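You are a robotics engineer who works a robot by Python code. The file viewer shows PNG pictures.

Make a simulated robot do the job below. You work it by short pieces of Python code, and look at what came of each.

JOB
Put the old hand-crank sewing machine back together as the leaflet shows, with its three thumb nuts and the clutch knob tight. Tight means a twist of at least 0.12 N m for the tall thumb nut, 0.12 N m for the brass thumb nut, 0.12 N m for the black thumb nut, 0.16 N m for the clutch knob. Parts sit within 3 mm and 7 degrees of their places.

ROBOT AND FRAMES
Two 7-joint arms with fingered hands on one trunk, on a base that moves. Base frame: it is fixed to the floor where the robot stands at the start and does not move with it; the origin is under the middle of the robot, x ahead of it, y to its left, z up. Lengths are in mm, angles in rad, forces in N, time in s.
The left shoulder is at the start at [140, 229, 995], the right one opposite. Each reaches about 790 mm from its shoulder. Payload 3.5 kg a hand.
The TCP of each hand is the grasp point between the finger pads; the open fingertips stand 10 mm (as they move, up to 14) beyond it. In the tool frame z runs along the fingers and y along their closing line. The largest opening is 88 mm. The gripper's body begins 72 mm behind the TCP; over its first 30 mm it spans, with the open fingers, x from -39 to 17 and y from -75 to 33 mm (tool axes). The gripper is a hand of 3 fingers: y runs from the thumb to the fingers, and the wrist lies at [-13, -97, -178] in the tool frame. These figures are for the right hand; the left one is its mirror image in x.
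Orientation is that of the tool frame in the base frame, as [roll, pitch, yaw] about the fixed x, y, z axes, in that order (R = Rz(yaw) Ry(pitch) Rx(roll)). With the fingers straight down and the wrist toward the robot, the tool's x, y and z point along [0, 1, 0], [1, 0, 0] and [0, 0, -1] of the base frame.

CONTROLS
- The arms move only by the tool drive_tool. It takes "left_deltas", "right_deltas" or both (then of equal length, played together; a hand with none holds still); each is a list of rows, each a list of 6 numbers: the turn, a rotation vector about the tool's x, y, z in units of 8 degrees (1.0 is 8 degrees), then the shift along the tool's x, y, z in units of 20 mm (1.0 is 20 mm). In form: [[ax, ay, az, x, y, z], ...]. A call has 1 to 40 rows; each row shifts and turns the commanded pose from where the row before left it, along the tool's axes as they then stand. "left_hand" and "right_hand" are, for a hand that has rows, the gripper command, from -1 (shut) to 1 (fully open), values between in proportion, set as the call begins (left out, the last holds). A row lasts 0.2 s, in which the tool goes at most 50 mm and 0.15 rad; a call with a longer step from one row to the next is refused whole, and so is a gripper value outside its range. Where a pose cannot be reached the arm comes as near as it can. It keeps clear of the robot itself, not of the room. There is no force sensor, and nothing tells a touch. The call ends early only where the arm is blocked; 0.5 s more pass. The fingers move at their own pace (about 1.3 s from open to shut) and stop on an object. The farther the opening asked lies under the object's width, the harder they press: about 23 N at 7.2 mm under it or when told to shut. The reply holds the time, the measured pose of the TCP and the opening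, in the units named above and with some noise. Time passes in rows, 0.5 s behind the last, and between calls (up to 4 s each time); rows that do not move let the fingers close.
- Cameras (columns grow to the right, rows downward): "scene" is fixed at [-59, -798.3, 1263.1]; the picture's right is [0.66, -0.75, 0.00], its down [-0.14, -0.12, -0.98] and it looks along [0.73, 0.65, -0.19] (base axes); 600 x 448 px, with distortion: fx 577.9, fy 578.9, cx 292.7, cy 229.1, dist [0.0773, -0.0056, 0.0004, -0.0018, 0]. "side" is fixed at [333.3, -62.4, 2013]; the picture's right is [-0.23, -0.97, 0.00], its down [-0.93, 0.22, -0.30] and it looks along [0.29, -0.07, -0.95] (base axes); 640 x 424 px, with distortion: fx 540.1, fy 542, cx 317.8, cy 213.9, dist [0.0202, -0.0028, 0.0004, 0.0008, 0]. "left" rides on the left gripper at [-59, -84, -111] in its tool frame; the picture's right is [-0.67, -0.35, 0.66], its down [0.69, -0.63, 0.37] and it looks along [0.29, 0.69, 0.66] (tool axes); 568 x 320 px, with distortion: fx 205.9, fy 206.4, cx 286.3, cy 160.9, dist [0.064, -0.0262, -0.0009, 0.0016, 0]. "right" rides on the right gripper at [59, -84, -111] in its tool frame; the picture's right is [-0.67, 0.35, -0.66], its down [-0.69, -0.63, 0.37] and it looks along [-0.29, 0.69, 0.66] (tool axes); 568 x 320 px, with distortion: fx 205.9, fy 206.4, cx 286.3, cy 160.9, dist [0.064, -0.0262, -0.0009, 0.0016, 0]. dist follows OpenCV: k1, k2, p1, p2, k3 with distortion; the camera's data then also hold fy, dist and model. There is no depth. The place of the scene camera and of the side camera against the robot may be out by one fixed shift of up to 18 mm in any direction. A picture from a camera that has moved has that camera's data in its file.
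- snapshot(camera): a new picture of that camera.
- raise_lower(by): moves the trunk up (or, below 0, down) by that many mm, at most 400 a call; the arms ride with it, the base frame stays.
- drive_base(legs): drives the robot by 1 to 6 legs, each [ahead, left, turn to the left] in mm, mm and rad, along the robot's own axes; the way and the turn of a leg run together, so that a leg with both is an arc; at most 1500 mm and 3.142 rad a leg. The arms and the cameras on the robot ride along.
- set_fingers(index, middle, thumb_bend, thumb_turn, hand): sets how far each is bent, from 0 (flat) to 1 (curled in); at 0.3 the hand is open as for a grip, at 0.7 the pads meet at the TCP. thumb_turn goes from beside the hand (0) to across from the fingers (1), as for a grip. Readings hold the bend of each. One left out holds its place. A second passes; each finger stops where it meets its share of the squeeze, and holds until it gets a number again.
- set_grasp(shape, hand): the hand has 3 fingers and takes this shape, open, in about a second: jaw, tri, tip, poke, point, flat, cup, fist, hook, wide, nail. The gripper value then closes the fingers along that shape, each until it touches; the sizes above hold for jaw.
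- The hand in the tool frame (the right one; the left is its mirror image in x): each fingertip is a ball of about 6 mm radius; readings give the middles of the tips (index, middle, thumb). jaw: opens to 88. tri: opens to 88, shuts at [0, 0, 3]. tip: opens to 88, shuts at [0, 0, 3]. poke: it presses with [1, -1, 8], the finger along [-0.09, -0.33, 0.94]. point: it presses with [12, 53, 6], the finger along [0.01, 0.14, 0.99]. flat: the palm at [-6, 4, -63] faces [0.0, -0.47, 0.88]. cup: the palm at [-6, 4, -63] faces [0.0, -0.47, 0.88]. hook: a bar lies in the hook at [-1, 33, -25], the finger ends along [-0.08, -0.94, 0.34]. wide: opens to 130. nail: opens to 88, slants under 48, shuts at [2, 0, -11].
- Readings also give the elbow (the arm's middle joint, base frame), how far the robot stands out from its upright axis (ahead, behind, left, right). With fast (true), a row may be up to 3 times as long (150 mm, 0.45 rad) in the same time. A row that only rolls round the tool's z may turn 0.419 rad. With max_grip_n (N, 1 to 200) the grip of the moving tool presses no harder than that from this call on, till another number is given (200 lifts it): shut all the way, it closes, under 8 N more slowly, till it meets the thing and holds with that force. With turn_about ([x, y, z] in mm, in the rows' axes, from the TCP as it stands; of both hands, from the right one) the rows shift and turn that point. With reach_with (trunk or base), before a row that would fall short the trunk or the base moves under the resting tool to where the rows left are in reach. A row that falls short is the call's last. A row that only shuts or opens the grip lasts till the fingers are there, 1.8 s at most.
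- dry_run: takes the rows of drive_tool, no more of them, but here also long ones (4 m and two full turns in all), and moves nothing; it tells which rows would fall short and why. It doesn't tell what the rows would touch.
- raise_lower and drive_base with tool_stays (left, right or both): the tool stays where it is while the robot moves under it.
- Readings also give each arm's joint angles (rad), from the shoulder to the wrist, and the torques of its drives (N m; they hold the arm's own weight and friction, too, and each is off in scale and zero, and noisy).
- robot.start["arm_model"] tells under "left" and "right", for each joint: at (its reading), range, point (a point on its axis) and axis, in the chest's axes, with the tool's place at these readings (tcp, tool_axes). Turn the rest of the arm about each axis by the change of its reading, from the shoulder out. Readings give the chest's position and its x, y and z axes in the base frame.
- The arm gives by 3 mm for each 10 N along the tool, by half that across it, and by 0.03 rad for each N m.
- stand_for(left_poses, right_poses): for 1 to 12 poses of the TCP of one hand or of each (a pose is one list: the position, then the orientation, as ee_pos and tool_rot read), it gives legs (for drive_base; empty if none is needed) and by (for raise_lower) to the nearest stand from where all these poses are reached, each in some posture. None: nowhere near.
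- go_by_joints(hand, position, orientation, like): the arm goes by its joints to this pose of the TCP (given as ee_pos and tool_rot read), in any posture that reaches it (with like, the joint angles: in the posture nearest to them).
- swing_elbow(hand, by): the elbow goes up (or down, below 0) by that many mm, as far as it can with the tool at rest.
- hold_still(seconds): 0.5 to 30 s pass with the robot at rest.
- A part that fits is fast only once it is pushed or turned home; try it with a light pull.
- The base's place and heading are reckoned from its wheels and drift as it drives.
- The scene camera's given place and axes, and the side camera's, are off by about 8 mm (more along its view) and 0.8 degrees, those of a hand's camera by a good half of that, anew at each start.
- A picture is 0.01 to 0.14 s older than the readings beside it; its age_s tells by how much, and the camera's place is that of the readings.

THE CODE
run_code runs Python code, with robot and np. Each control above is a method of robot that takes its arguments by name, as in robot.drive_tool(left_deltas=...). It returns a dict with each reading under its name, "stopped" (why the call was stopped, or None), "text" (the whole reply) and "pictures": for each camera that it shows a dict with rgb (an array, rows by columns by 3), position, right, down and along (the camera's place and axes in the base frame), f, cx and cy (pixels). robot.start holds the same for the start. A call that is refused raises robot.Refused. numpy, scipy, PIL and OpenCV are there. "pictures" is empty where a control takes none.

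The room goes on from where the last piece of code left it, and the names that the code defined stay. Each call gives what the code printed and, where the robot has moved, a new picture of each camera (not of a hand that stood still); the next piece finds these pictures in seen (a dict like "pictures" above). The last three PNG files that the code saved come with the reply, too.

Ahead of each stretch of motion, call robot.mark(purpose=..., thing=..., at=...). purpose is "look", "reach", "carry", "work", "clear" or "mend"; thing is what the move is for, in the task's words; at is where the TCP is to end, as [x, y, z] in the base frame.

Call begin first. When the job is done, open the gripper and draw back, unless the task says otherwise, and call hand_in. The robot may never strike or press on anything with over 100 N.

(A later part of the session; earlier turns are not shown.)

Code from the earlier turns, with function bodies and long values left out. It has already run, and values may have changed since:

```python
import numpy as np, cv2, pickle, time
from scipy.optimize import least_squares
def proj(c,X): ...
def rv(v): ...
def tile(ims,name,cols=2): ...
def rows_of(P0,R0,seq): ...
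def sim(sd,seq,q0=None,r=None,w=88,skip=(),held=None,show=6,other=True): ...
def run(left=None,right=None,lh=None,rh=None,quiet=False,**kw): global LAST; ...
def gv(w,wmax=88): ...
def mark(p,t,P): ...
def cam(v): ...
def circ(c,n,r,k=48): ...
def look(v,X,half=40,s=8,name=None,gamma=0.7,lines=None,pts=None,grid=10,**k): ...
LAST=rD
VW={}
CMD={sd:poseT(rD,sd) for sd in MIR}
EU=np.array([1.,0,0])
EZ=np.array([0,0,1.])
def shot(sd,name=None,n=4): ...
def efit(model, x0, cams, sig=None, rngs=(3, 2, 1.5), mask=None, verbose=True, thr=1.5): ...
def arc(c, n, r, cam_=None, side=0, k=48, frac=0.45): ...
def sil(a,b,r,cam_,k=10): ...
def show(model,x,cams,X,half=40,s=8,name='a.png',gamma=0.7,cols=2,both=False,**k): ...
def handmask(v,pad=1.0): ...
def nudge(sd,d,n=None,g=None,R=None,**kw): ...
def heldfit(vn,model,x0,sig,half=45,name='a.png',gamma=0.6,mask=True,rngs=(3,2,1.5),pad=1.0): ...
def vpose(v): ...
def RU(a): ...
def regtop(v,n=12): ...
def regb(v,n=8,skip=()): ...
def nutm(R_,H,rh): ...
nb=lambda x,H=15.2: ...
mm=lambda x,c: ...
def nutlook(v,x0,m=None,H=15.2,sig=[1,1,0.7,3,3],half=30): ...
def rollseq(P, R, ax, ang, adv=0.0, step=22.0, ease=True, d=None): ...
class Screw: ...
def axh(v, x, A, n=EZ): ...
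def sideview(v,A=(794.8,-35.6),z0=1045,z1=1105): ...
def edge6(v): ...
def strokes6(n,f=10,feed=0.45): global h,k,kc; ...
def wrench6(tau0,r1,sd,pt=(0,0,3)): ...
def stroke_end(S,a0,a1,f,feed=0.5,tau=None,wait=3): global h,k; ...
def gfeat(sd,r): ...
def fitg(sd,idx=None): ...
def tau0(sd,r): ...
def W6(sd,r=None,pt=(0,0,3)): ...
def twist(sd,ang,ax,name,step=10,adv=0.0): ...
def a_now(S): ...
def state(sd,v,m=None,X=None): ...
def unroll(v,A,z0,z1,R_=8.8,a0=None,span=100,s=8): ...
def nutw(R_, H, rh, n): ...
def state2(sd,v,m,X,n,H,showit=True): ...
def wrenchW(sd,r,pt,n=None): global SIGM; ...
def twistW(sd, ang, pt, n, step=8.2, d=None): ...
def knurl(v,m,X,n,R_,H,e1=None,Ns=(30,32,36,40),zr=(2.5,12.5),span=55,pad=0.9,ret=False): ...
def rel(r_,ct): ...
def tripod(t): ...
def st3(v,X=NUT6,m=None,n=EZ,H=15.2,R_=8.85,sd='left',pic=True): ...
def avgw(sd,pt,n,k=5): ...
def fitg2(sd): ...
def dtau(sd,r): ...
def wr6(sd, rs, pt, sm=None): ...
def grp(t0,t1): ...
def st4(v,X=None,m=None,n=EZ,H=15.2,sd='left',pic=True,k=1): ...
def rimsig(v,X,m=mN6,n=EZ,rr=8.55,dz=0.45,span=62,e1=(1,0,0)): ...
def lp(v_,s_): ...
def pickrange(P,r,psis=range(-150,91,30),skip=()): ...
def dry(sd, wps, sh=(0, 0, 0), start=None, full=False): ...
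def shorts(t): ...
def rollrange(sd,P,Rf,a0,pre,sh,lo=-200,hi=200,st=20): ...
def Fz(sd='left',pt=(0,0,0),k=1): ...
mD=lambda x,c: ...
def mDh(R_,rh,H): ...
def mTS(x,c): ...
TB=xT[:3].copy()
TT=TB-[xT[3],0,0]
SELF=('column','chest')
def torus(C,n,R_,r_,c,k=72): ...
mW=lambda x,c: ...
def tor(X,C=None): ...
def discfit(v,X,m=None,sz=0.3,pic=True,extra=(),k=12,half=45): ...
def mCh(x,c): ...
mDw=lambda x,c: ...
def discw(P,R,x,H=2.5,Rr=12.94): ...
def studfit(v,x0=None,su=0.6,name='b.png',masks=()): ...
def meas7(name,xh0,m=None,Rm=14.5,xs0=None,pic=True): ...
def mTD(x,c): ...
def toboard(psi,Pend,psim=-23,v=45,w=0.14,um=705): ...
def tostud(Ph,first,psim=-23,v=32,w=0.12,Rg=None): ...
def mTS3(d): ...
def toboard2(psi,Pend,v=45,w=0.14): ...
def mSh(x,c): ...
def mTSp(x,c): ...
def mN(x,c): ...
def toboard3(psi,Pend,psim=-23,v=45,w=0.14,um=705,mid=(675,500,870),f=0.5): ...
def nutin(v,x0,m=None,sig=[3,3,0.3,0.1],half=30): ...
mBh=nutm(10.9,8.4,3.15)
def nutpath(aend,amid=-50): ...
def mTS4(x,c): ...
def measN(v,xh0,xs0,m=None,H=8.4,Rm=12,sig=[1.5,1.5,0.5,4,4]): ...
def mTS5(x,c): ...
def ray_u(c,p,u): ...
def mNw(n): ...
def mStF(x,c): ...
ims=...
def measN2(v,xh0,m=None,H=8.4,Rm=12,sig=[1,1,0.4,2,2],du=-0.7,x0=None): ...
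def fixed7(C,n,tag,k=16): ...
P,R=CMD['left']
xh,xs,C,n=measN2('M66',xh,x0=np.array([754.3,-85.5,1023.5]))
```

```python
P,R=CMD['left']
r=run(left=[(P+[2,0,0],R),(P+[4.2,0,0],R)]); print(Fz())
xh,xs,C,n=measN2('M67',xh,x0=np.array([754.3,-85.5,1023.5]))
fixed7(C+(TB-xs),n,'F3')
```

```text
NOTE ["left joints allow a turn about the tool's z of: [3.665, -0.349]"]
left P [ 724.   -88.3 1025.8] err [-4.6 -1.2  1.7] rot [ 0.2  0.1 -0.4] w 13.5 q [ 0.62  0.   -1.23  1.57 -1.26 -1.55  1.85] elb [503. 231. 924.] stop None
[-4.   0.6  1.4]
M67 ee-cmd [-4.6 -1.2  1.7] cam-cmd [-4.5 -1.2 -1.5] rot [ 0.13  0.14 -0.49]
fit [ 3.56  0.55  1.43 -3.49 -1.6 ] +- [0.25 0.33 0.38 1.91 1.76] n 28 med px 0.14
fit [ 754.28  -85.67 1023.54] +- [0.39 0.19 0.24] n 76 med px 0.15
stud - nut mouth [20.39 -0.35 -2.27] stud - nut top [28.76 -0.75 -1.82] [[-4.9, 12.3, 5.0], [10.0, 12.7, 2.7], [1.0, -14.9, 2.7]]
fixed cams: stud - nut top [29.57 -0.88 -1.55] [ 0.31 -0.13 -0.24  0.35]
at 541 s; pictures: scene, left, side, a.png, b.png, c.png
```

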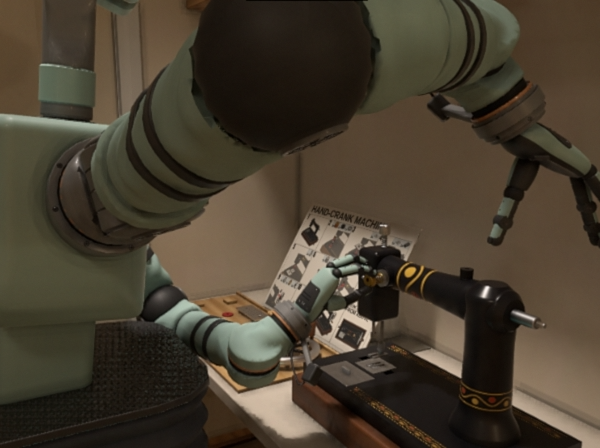

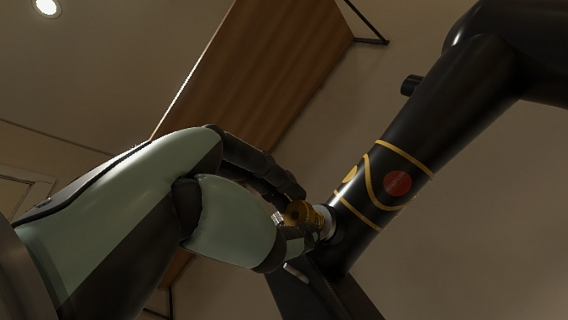

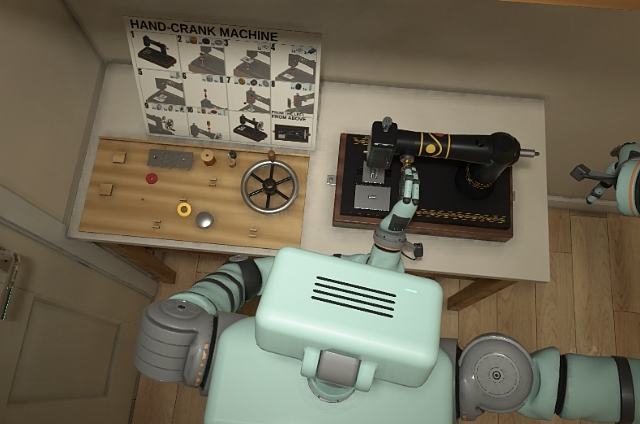

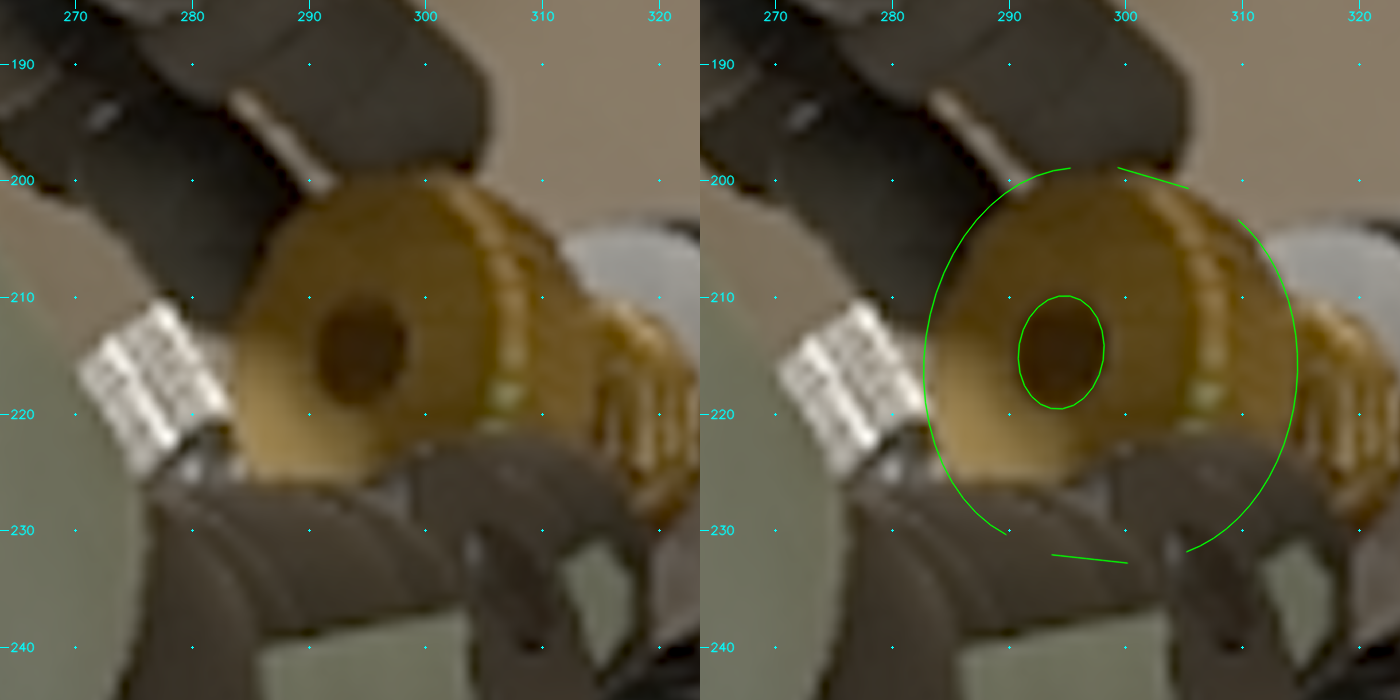

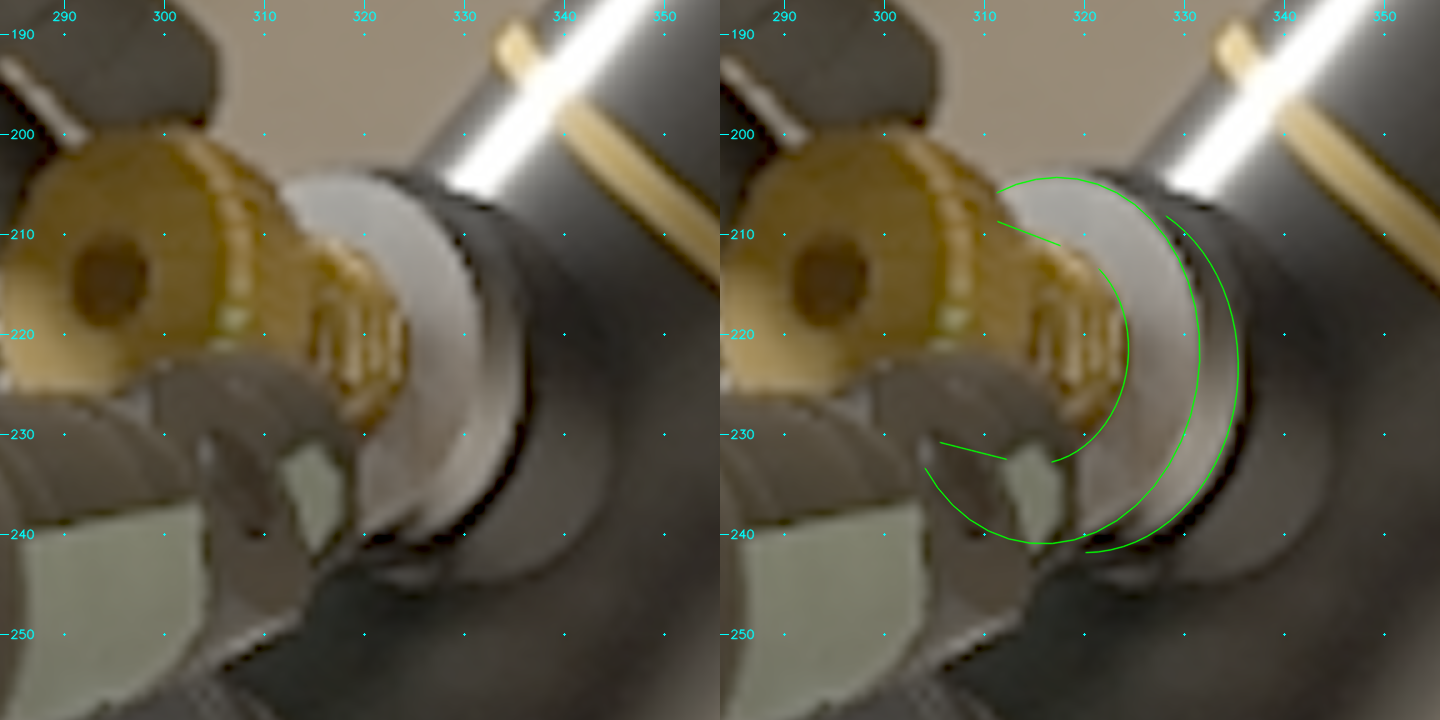

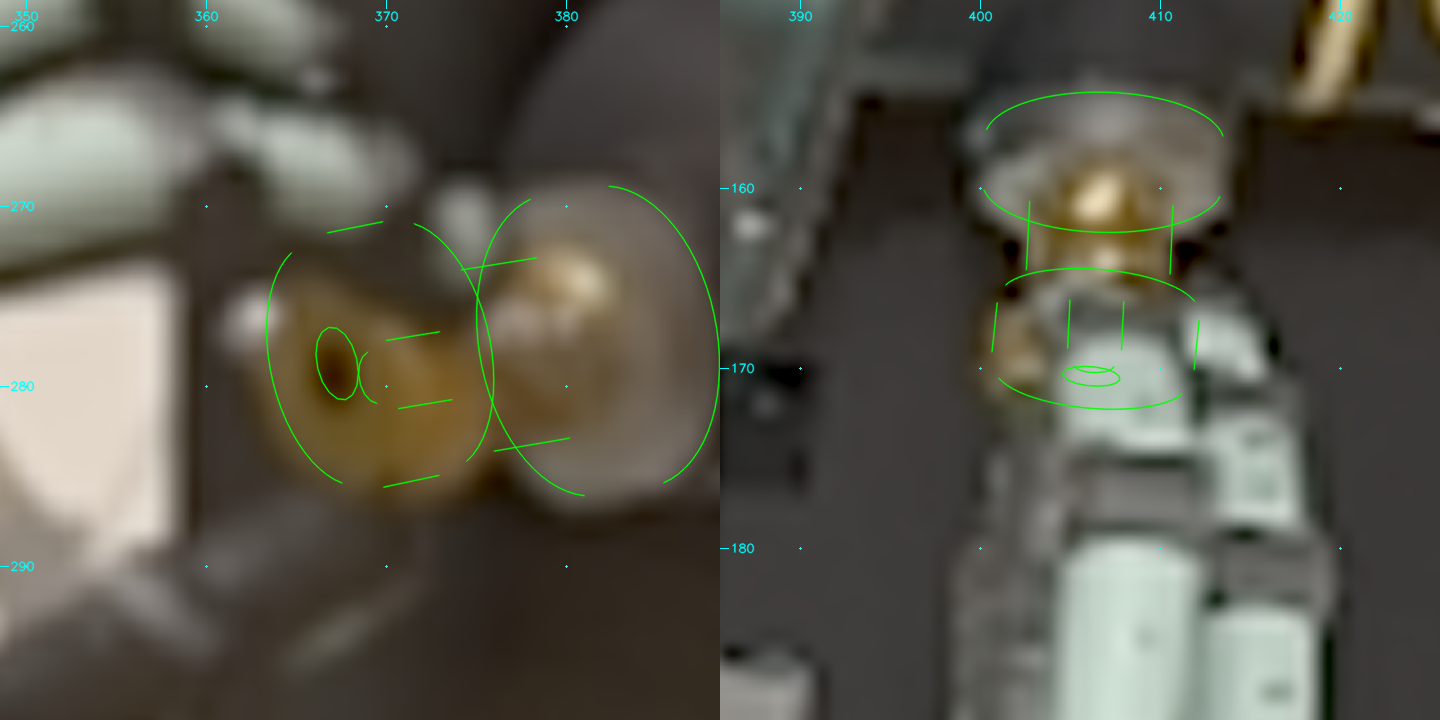

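```python
def cmdaxis(v,xs):
    P,R=vpose(v); Pc,Rc=VW[v]['cmd']['left']; t=R.T@(np.array(xs)-P); t0=R.T@(np.array(xs)-[27,0,0]-P); return Pc+Rc@t0+[27,0,0],t0
for v,xs_ in (('M43',[754.57,-85.34,1024.51]),('M44',[754.52,-84.59,1024.16]),('M49',[754.8,-85.07,1025.11]),('M54',[754.77,-84.69,1024.32]),('M58',[754.81,-84.79,1024.04]),('M63',[754.8,-86.47,1024.42]),('M64',[754.2,-85.04,1023.2]),('M65',[754.3,-86.05,1023.6]),('M66',[754.3,-85.36,1023.7]),('M67',[754.3,-85.67,1023.54])):
    a,t=cmdaxis(v,xs_); print(v,a.round(1),t.round(1))
print(CMD['left'][0])
```

```text
M43 [ 757.5  -83.  1023.1] [-1.   0.5 13. ]
M44 [ 757.9  -83.3 1023.1] [-1.1  0.   6.2]
M49 [ 757.8  -84.6 1024.1] [ 0.9 -0.1 19.8]
M54 [ 757.   -82.8 1025.7] [ 2.6 -1.4 20.1]
M58 [ 757.5  -84.  1024.1] [ 2.2 -0.4 19.5]
M63 [ 756.4  -83.2 1023.2] [ 0.   0.8 26.5]
M64 [ 758.6  -82.8 1024. ] [ 2.4  0.3 19.2]
M65 [ 757.4  -84.6 1023.8] [ 0.9 -0.5 11. ]
M66 [ 759.2  -84.4 1024.3] [ 2.6 -0.3  7.7]
M67 [ 758.8  -84.4 1023.5] [ 2.5 -1.1  3.2]
[ 728.61  -87.1  1024.14]
at 541 s; pictures: none, as the robot has not moved
```

```python
mark('work','brass thumb nut',TT+[0,0,0])
P,R=CMD['left']
s_=rollseq(P,R,(2.6,-0.5),200,adv=-0.5,d=[0,0.6,0],step=20)
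t=robot.dry_run(left_deltas=rows_of(*CMD['left'],s_))['text'].split('\n')[0]; print(len(s_),t)
q,wo,Q=sim('left',s_,w=14,skip=list(SELF)+['tens'],show=5)
if 'every row' in t:
    r=run(left=s_,max_grip_n=8); print(Fz(),LAST['left_fingertips'])
    shot('left','M68',12)
    xh=heldfit('M68',mBh,[2.6,-0.4,0.3,0,0],[1,1,1.5,3,3],half=30)
    P,R=vpose('M68'); print(P+R@xh[:3])
    fixed7(P+R@xh[:3],EU,'F4')
```

```text
11 every row is in reach
left 11 rows ikerr 0.2 q [ 1.71 -0.05 -1.52  1.56  1.93 -2.75 -0.34] elbow [ 631.  125. 1175.] | tips/guide 17@10, fingers/guide 17@10, tips/marm 20@4, tips/head 22@4, fingers/marm 25@2
NOTE ["left joints allow a turn about the tool's z of: [0.175, -3.84]"]
left P [ 725.   -81.5 1024.6] err [-3.1 -0.1 -0.4] rot [-0.  -0.2 -0.5] w 11.5 q [ 1.73 -0.05 -1.54  1.58  1.96 -2.75 -0.3 ] elb [ 633.  124. 1181.] stop None
[-3.1  5.2  6.3] [[-5.0, 10.7, 3.3], [8.9, 10.7, 3.2], [-2.8, -14.1, 2.9]]
M68 ee-cmd [-3.1 -0.1 -0.4] cam-cmd [-4.5 -0.8 -0.1] rot [-0.01 -0.31 -0.31]
fit [ 3.03 -0.97  0.51  0.24  0.52] +- [0.47 0.63 0.94 2.74 2.27] n 26 med px 0.12
[ 724.83  -84.95 1024.06]
fixed cams: stud - nut top [30.59  0.49 -0.13] [ 0. -0. -0.  0.]
at 544 s; pictures: scene, left, side, a.png, c.png
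```

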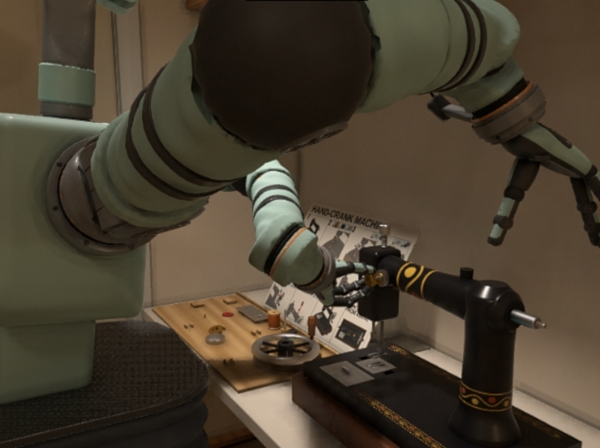

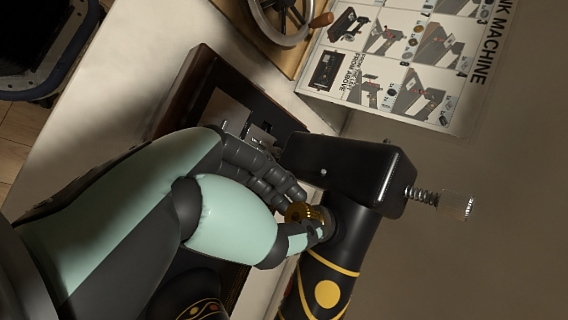

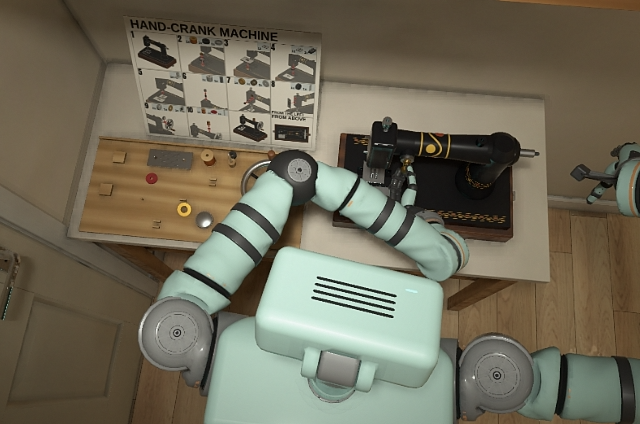

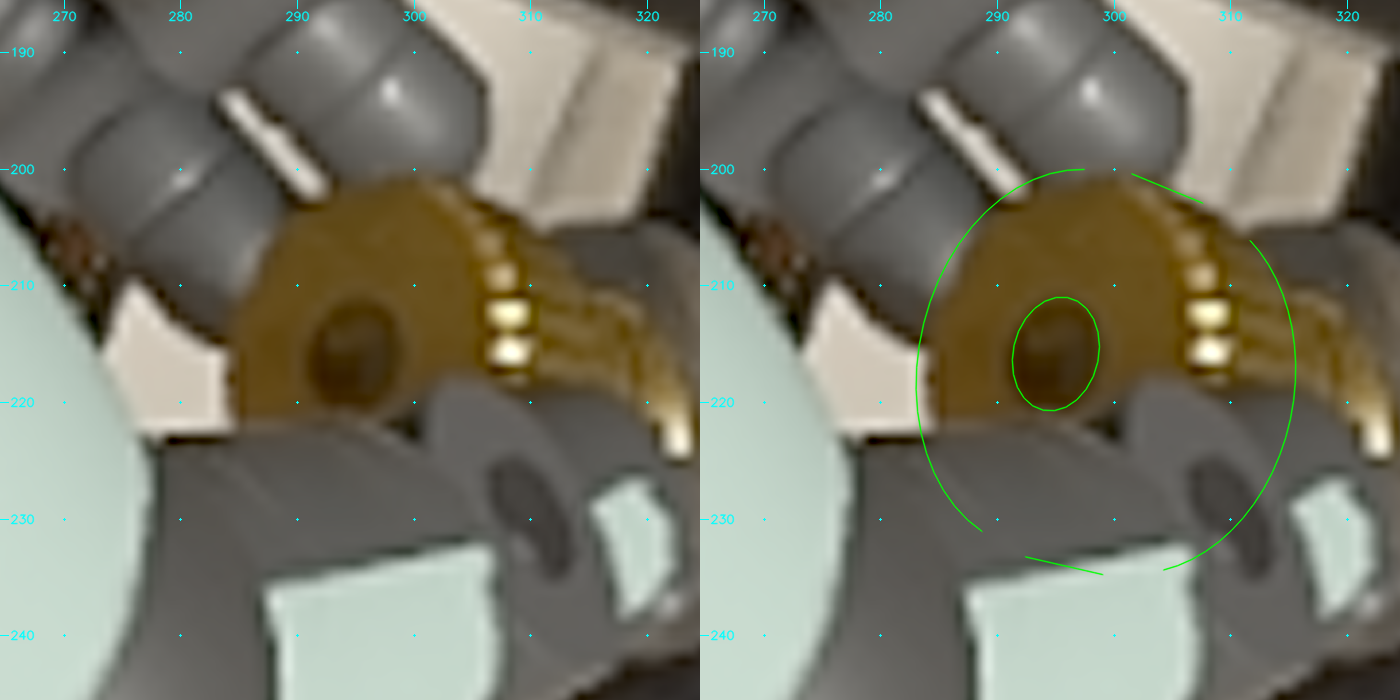

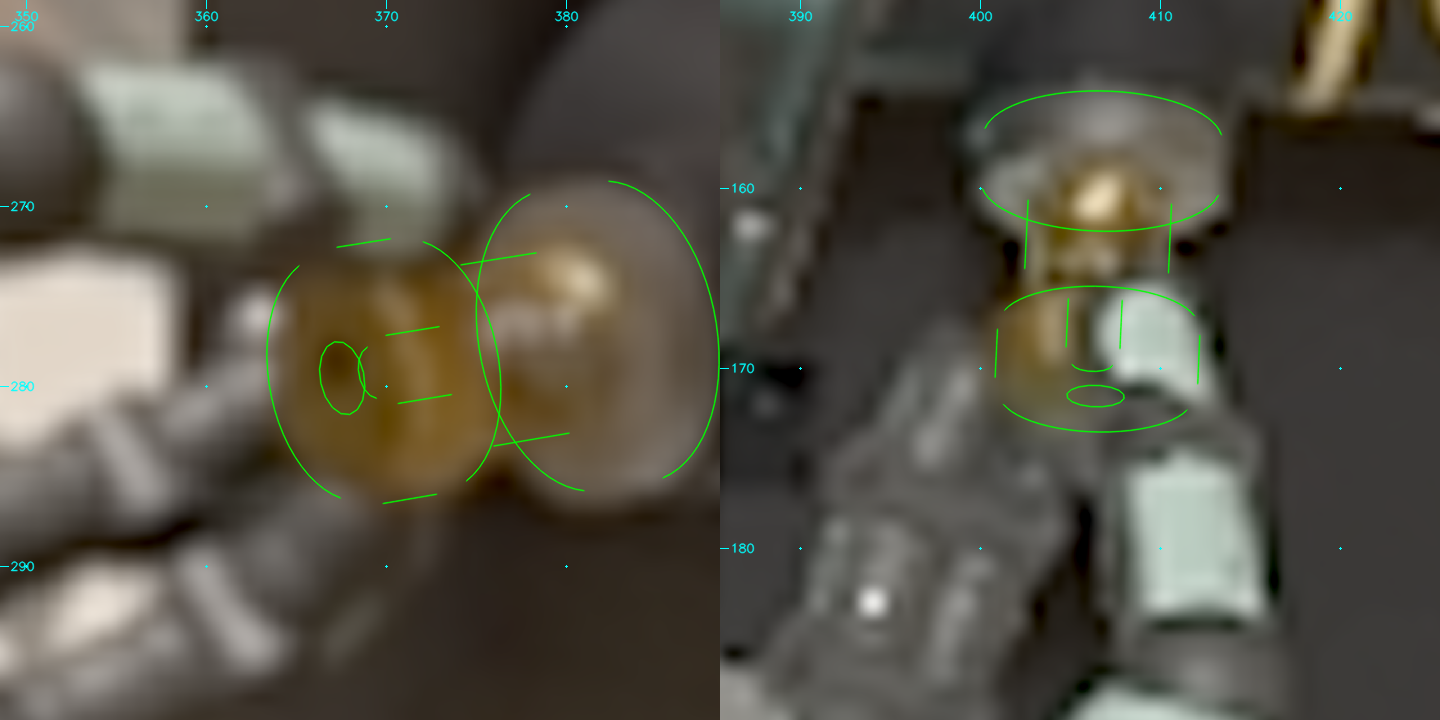

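```python
def P7(a,utcp,ax=(0.8,0.0),A=(-83.6,1023.9)):
    R=RU(a); bu=np.interp(a,[-170,-30],[3.9,2.6]); dv=np.interp(a,[-170,-30],[-0.5,0.1])
    return np.array([utcp+bu,A[0]+dv,A[1]])-R@np.array([ax[0],ax[1],0]),R
def seq7(a0,a1,u0,u1,ax0=(0.8,0),ax1=None,step=22.0):
    n=int(np.ceil(abs(a1-a0)/step+0.8)); st=np.ones(n); st[0]=st[-1]=0.6; s=np.cumsum(st)/st.sum(); ax1=ax0 if ax1 is None else ax1
    return [P7(a0+t*(a1-a0),u0+t*(u1-u0),np.array(ax0)+min(1,2*t)*(np.array(ax1)-ax0)) for t in s]
un=TB[0]-30.2   # nut top
print(CMD['left'][0],P7(30,un+0.7,(2.6,-0.5))[0])
sb=seq7(30,-170,un+0.2,un+0.7,(2.6,-0.5),(0.8,0))
sim('left',seq7(30,-170,un+5.2,un+5.2),w=31,skip=list(SELF)+['tens'],show=5)
r=run(left=[CMD['left']]+sb,lh=gv(31),max_grip_n=30); print(Fz(),LAST['left_fingertips'])
def mNS(x,c):
    # brass nut on the stud: x[:3] boss centre, x[3] nut top from the boss
    B=np.array(x[:3]); D=B-[5.7,0,0]; N=B-[x[3],0,0]
    return [arc(B-[0.3,0,0],EU,12.94,c,1,64,frac=0.35),arc(D,EU,12.94,c,1,64,frac=0.5),arc(D-[0.5,0,0],EU,7.75,c,1,frac=0.3),circ(N,EU,3.15,24),arc(N+[0.5,0,0],EU,10.5,c,-1),arc(N+[8.4,0,0],EU,10.6,c,1,frac=0.35)]+sil(N+[1.2,0,0],N+[8,0,0],10.9,c,10)
def nut7(v,d0,B0=None,k=16):
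    shot('left',v,k); c=cam(v); c['mask']=handmask(v,0.9)
    x=efit(mNS,[*(B0 if B0 is not None else [754.3,-85.4,1023.7]),d0],[c],[0.5,1.5,1.5,2],(2.5,2,1.5),thr=0.8)
    P,R=vpose(v); t=R.T@(x[:3]-[x[3],0,0]-P); print('nut top from boss %.2f'%x[3],'in tool',t.round(2)); show(mNS,x,[c],x[:3]-[20,0,0],32,11,'a.png',0.5,both=True); return x,t
x7,t7=nut7('M69',30.2)
```

```text
[ 728.11  -81.35 1024.96] [ 727.82  -81.   1024.77]
left 10 rows ikerr 0.1 q [ 0.54 -0.03 -1.13  1.53 -1.41 -1.42  1.86] elbow [480. 221. 917.] | tips/guide 8@5, fingers/guide 10@5, tips/head 15@5, tips/marm 16@5, fingers/marm 21@6
NOTE ["left joints allow a turn about the tool's z of: [3.665, -0.349]"]
left P [ 726.5  -86.  1023.7] err [-2.6 -1.1 -0.1] rot [-0.1 -0.1 -0.1] w 31.7 q [ 0.74  0.04 -1.34  1.57 -1.06 -1.74  1.93] elb [533. 232. 943.] stop None
[-0.5 -0.2 -0.2] [[-5.5, 21.1, 3.7], [8.8, 21.8, 3.2], [-1.8, -22.2, 1.8]]
M69 ee-cmd [-2.6 -1.1 -0.1] cam-cmd [-2.3 -1.5 -1.1] rot [-0.03 -0.16 -0.28]
fit [ 754.43  -85.32 1023.92   30.78] +- [0.47 0.16 0.28 0.29] n 147 med px 0.24
nut top from boss 30.78 in tool [ 0.98  0.6  -3.01]
at 547 s; pictures: scene, left, side, a.png
```

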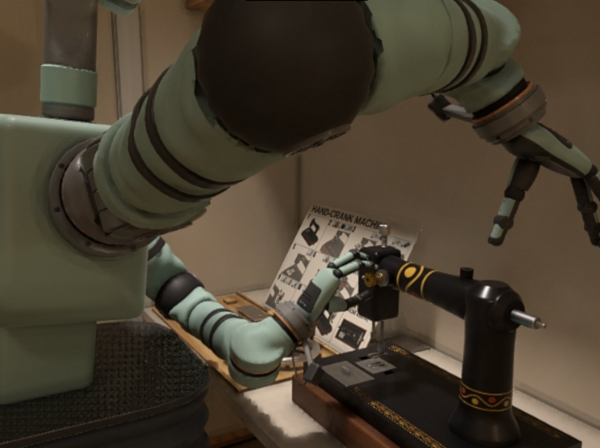

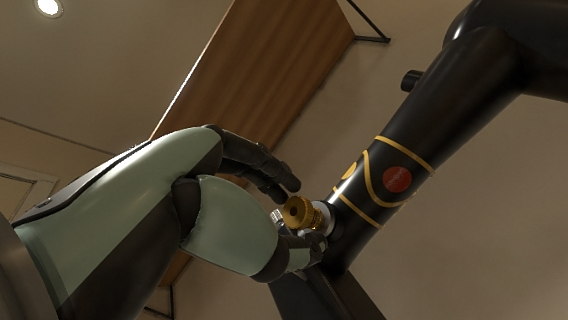

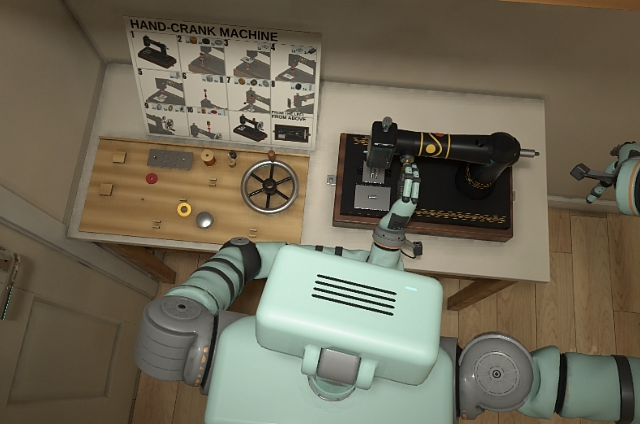

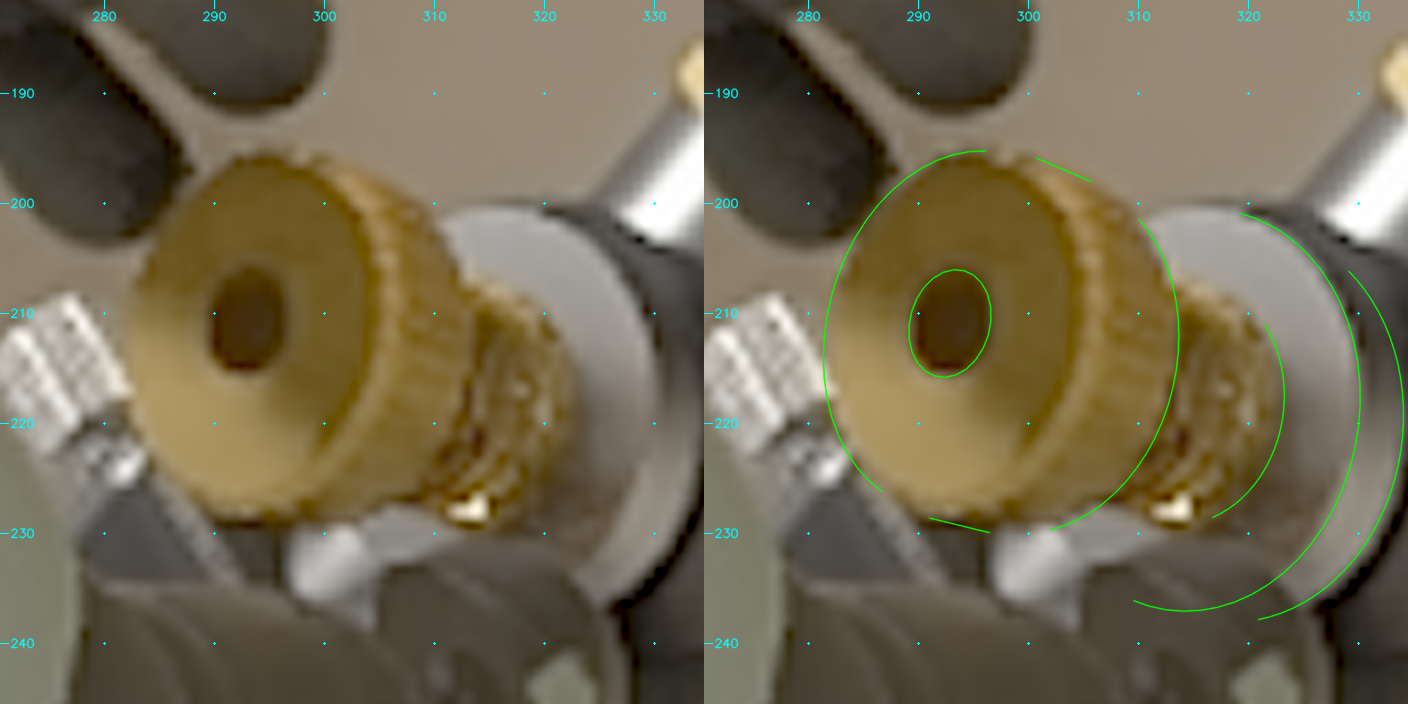

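```python
def P7(a,utcp,ax=(0.8,0.0),A=(-83.6,1023.9)):
    R=RU(a); bu=np.interp(a,[-170,-30],[2.8,2.8]); dv=np.interp(a,[-170,-30],[-0.5,0.1])
    return np.array([utcp+bu,A[0]+dv,A[1]])-R@np.array([ax[0],ax[1],0]),R
LOG7=[]
def stroke7(d,tag,f=10,a0=-170,a1=30,adv=0.7,back=True,ztop=-0.9):
    u0=TB[0]-d-ztop
    r=run(left=[P7(a0,u0),P7(a0,u0)],lh=-1,max_grip_n=f,quiet=True); t0=r['left_fingertips']
    r=run(left=seq7(a0,a1,u0,u0+adv+0.6),quiet=True); t1=r['left_fingertips']; F=Fz()
    shot('left',tag+'e',6); print(tag,'closed',t0,'end',t1,'F',F)
    if back:
        r=run(left=[CMD['left']]+seq7(a1,a0,u0+adv+0.6,u0+adv),lh=gv(31),max_grip_n=30,quiet=True)
        x,t=nut7(tag,d-adv); LOG7.append((tag,x[3],t0,t1)); return x[3]
import io,contextlib
def quietly(f,*a,**k):
    b=io.StringIO()
    with contextlib.redirect_stdout(b): o=f(*a,**k)
    print('\n'.join(l for l in b.getvalue().split('\n') if l and 'joints allow' not in l)); return o
d7=quietly(stroke7,30.78,'N1')
look(cam('N1e'),TB-[28,0,0],36,10,'b.png',0.6)
```

```text
N1e ee-cmd [-3.1 -0.1 -0.1] cam-cmd [-3.4  0.3  1.3] rot [ 0.5   0.22 -0.36]
N1 closed [[-4.6, 15.6, 2.5], [9.3, 15.3, 4.5], [0.0, -14.8, 3.3]] end [[-5.4, 12.4, 1.8], [8.6, 12.0, 2.9], [-1.4, -15.0, 2.2]] F [-1.5  2.9  7.4]
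N1 ee-cmd [-4.9 -2.4 -1.5] cam-cmd [-3.3 -1.6 -1.7] rot [ 0.24  0.12 -0.47]
fit [ 754.29  -85.11 1023.64   30.17] +- [0.47 0.16 0.28 0.29] n 147 med px 0.23
nut top from boss 30.17 in tool [ 2.01  1.1  -0.15]
at 554 s; pictures: scene, side, a.png, b.png
```

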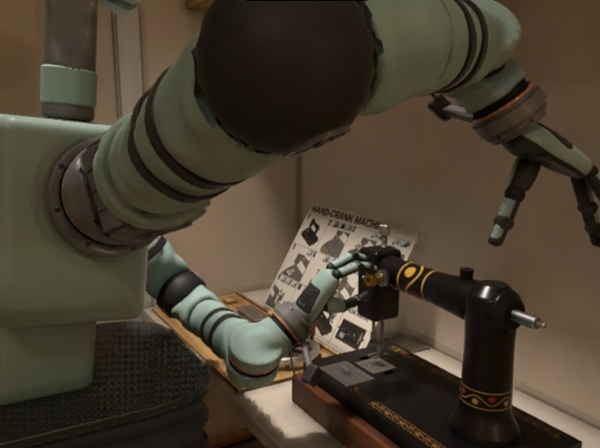

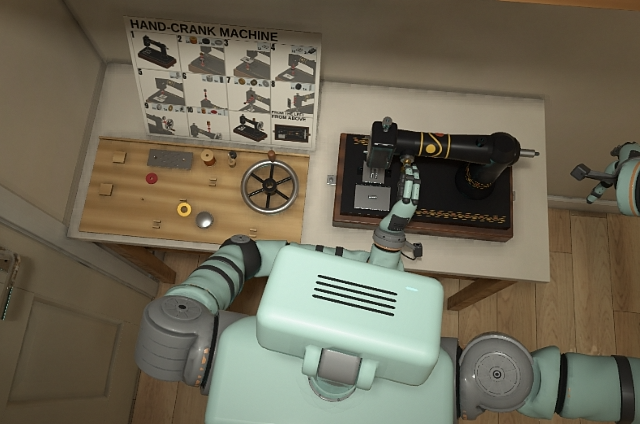

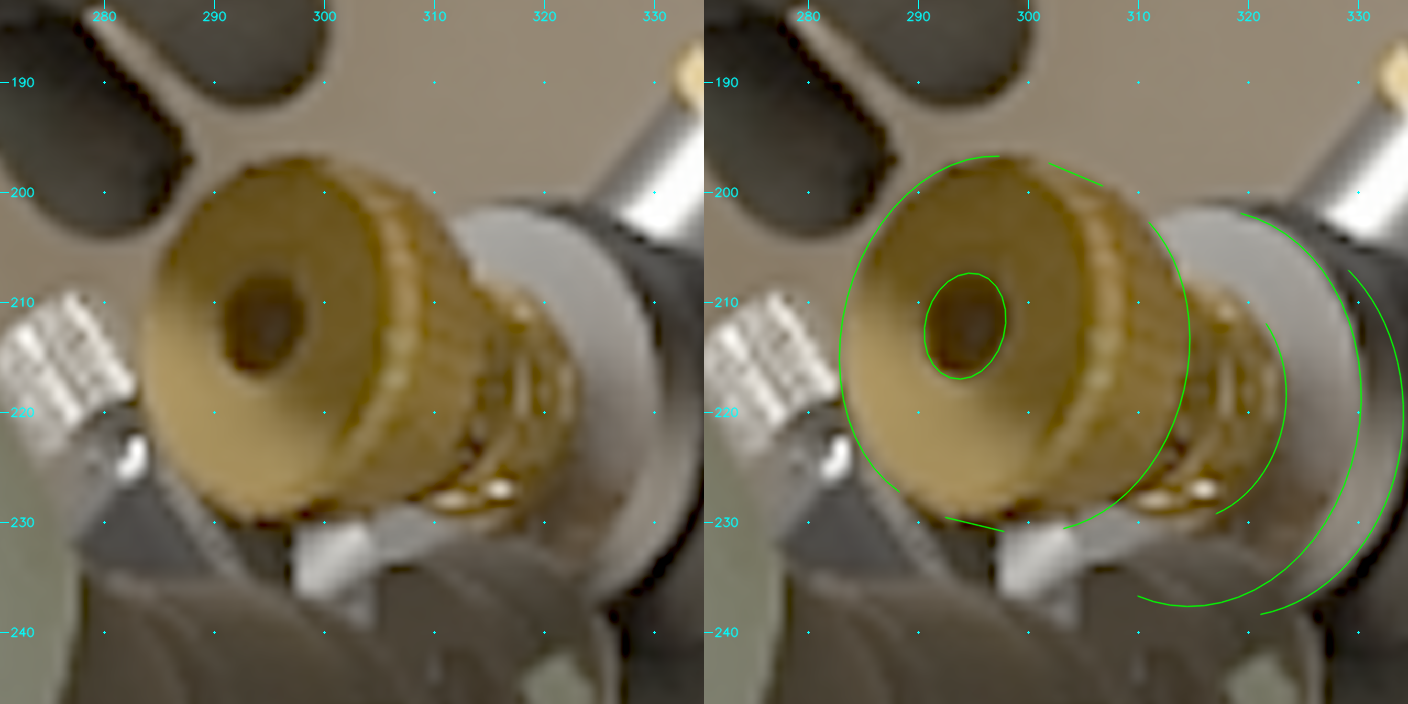

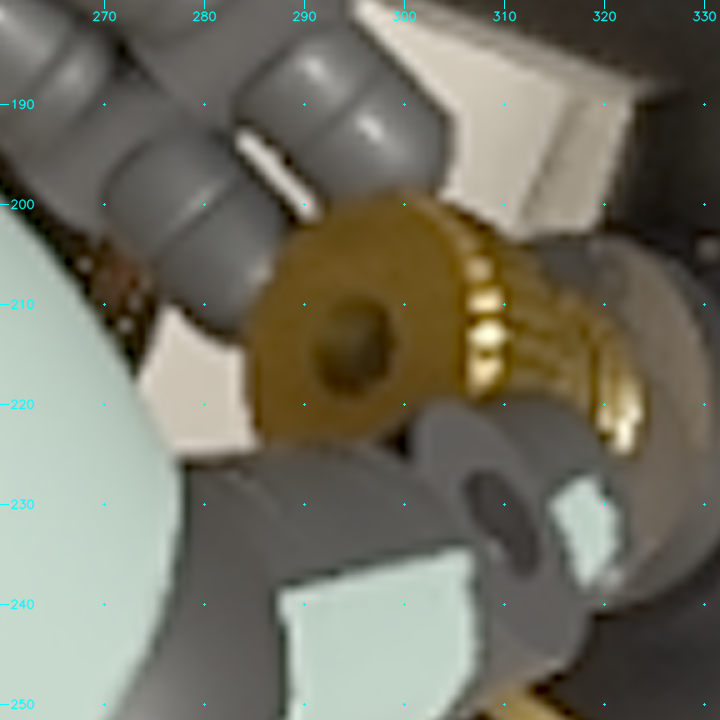

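```python
u0=TB[0]-d7+0.9
test=[P7(-182,u0)]+seq7(-182,36,u0,u0+4)+seq7(36,-182,u0+4,u0+4)
print(robot.dry_run(left_deltas=rows_of(*CMD['left'],test))['text'].split('\n')[0])
def stroke7(d,tag,f=10,a0=-170,a1=36,a2=-182,adv=0.65,back=True,ztop=-0.9,ax=(0.5,0)):
    u0=TB[0]-d-ztop
    r=run(left=[CMD['left']],lh=-1,max_grip_n=f,quiet=True); t0=r['left_fingertips']
    r=run(left=seq7(a0,a1,u0,u0+adv+0.6,ax),quiet=True); t1=r['left_fingertips']; F=Fz()
    shot('left',tag+'e',6); print(tag,'closed',t0,'end',t1,'F',F)
    if r['stopped']: return None
    if back:
        r=run(left=[CMD['left']]+seq7(a1,a2,u0+adv+0.6,u0+adv,ax),lh=gv(31),max_grip_n=30,quiet=True)
        x,t=nut7(tag,d-adv); LOG7.append((tag,x[3],t0,t1)); return x[3]
```

```text
every row is in reach
at 554 s; pictures: scene, side
```

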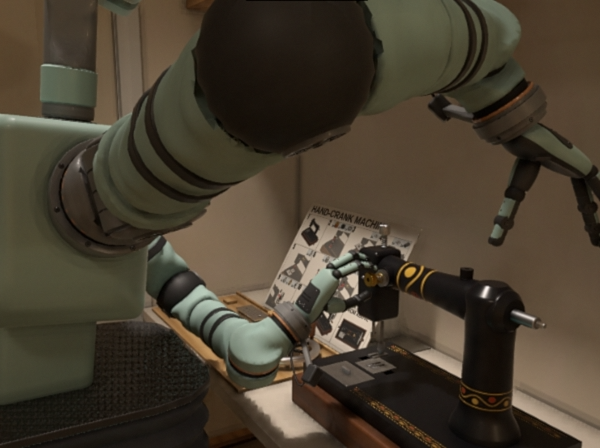

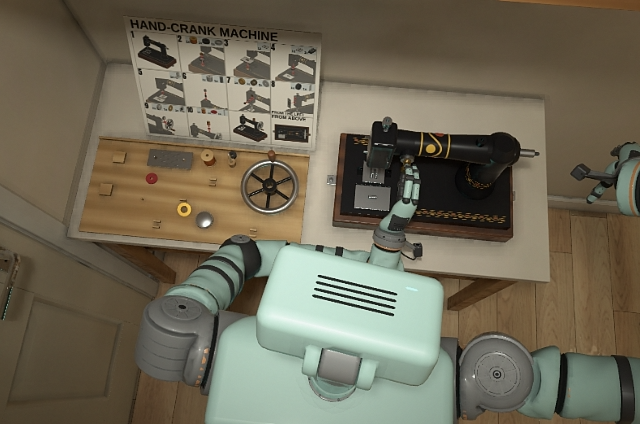

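```python
a0=-170
for i in range(2,6):
    dn=quietly(stroke7,d7,'N%d'%i,a0=a0); a0=-182
    if dn is None or d7-dn<0.2 or LOG7[-1][3][2][0]<-4.5: d7=dn or d7; print('stop'); break
    d7=dn
look(cam('N%de'%i),TB-[28,0,0],36,10,'b.png',0.6)
```

```text
N2e ee-cmd [-2.1 -0.2  0.2] cam-cmd [-3.3 -0.6  1.9] rot [ 0.54  0.18 -0.37]
N2 closed [[-5.2, 12.6, 3.5], [8.6, 14.3, 2.4], [-0.7, -14.0, 1.6]] end [[-5.0, 10.6, 3.7], [9.0, 12.6, 2.9], [-3.6, -14.9, 2.3]] F [-0.1  2.   2.5]
N2 ee-cmd [-4.2 -2.2 -0.7] cam-cmd [-3.7 -0.6 -0.6] rot [ 0.1  -0.03 -0.37]
fit [ 754.27  -85.13 1023.59   29.39] +- [0.47 0.2  0.24 0.28] n 147 med px 0.24
nut top from boss 29.39 in tool [ 0.84  0.34 -0.09]
N3e ee-cmd [-4.  -0.9  2.4] cam-cmd [-3.6 -0.4  1. ] rot [ 0.31 -0.02 -0.59]
N3 closed [[-4.6, 13.9, 2.8], [9.6, 13.9, 3.0], [0.1, -15.3, 3.4]] end [[-4.3, 12.7, 2.8], [9.1, 12.0, 2.1], [-2.1, -14.6, 2.5]] F [-0.6  0.   4.1]
N3 ee-cmd [-4.2 -0.1  1.3] cam-cmd [-3.2 -0.9 -0.3] rot [ 0.4  -0.1  -0.48]
fit [ 754.24  -84.97 1024.56   28.96] +- [0.47 0.19 0.24 0.27] n 154 med px 0.22
nut top from boss 28.96 in tool [ 0.13  0.16 -0.71]
N4e ee-cmd [-4.4 -0.3  1.3] cam-cmd [-4.5 -0.8  1.9] rot [ 0.53 -0.2  -0.51]
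N4 closed [[-4.5, 15.4, 3.0], [8.3, 14.3, 3.3], [0.8, -15.4, 2.5]] end [[-4.6, 13.2, 1.4], [9.0, 12.2, 2.2], [-1.9, -14.3, 3.8]] F [-0.7  0.7  5.2]
N4 ee-cmd [-3.6 -1.9  0.7] cam-cmd [-4.2  0.1 -1.6] rot [ 0.08 -0.12 -0.43]
fit [ 754.23  -85.14 1024.31   28.59] +- [0.47 0.2  0.25 0.28] n 152 med px 0.26
nut top from boss 28.59 in tool [ 0.3   0.86 -0.59]
N5e ee-cmd [-4.7  0.6  1.4] cam-cmd [-4.1  0.2  3. ] rot [ 0.59 -0.12 -0.53]
N5 closed [[-5.6, 13.6, 3.8], [9.0, 13.2, 3.1], [-1.6, -13.3, 2.2]] end [[-4.9, 11.0, 2.5], [9.4, 12.7, 3.3], [0.6, -15.1, 2.0]] F [-0.2  3.   1.1]
N5 ee-cmd [-5.9 -1.6  1.1] cam-cmd [-6.5 -0.8 -0.9] rot [ 0.39  0.11 -0.46]
fit [ 754.23  -85.64 1024.49   27.94] +- [0.47 0.2  0.25 0.32] n 145 med px 0.27
nut top from boss 27.94 in tool [0.14 0.51 2.03]
at 585 s; pictures: scene, left, side, a.png, b.png
```

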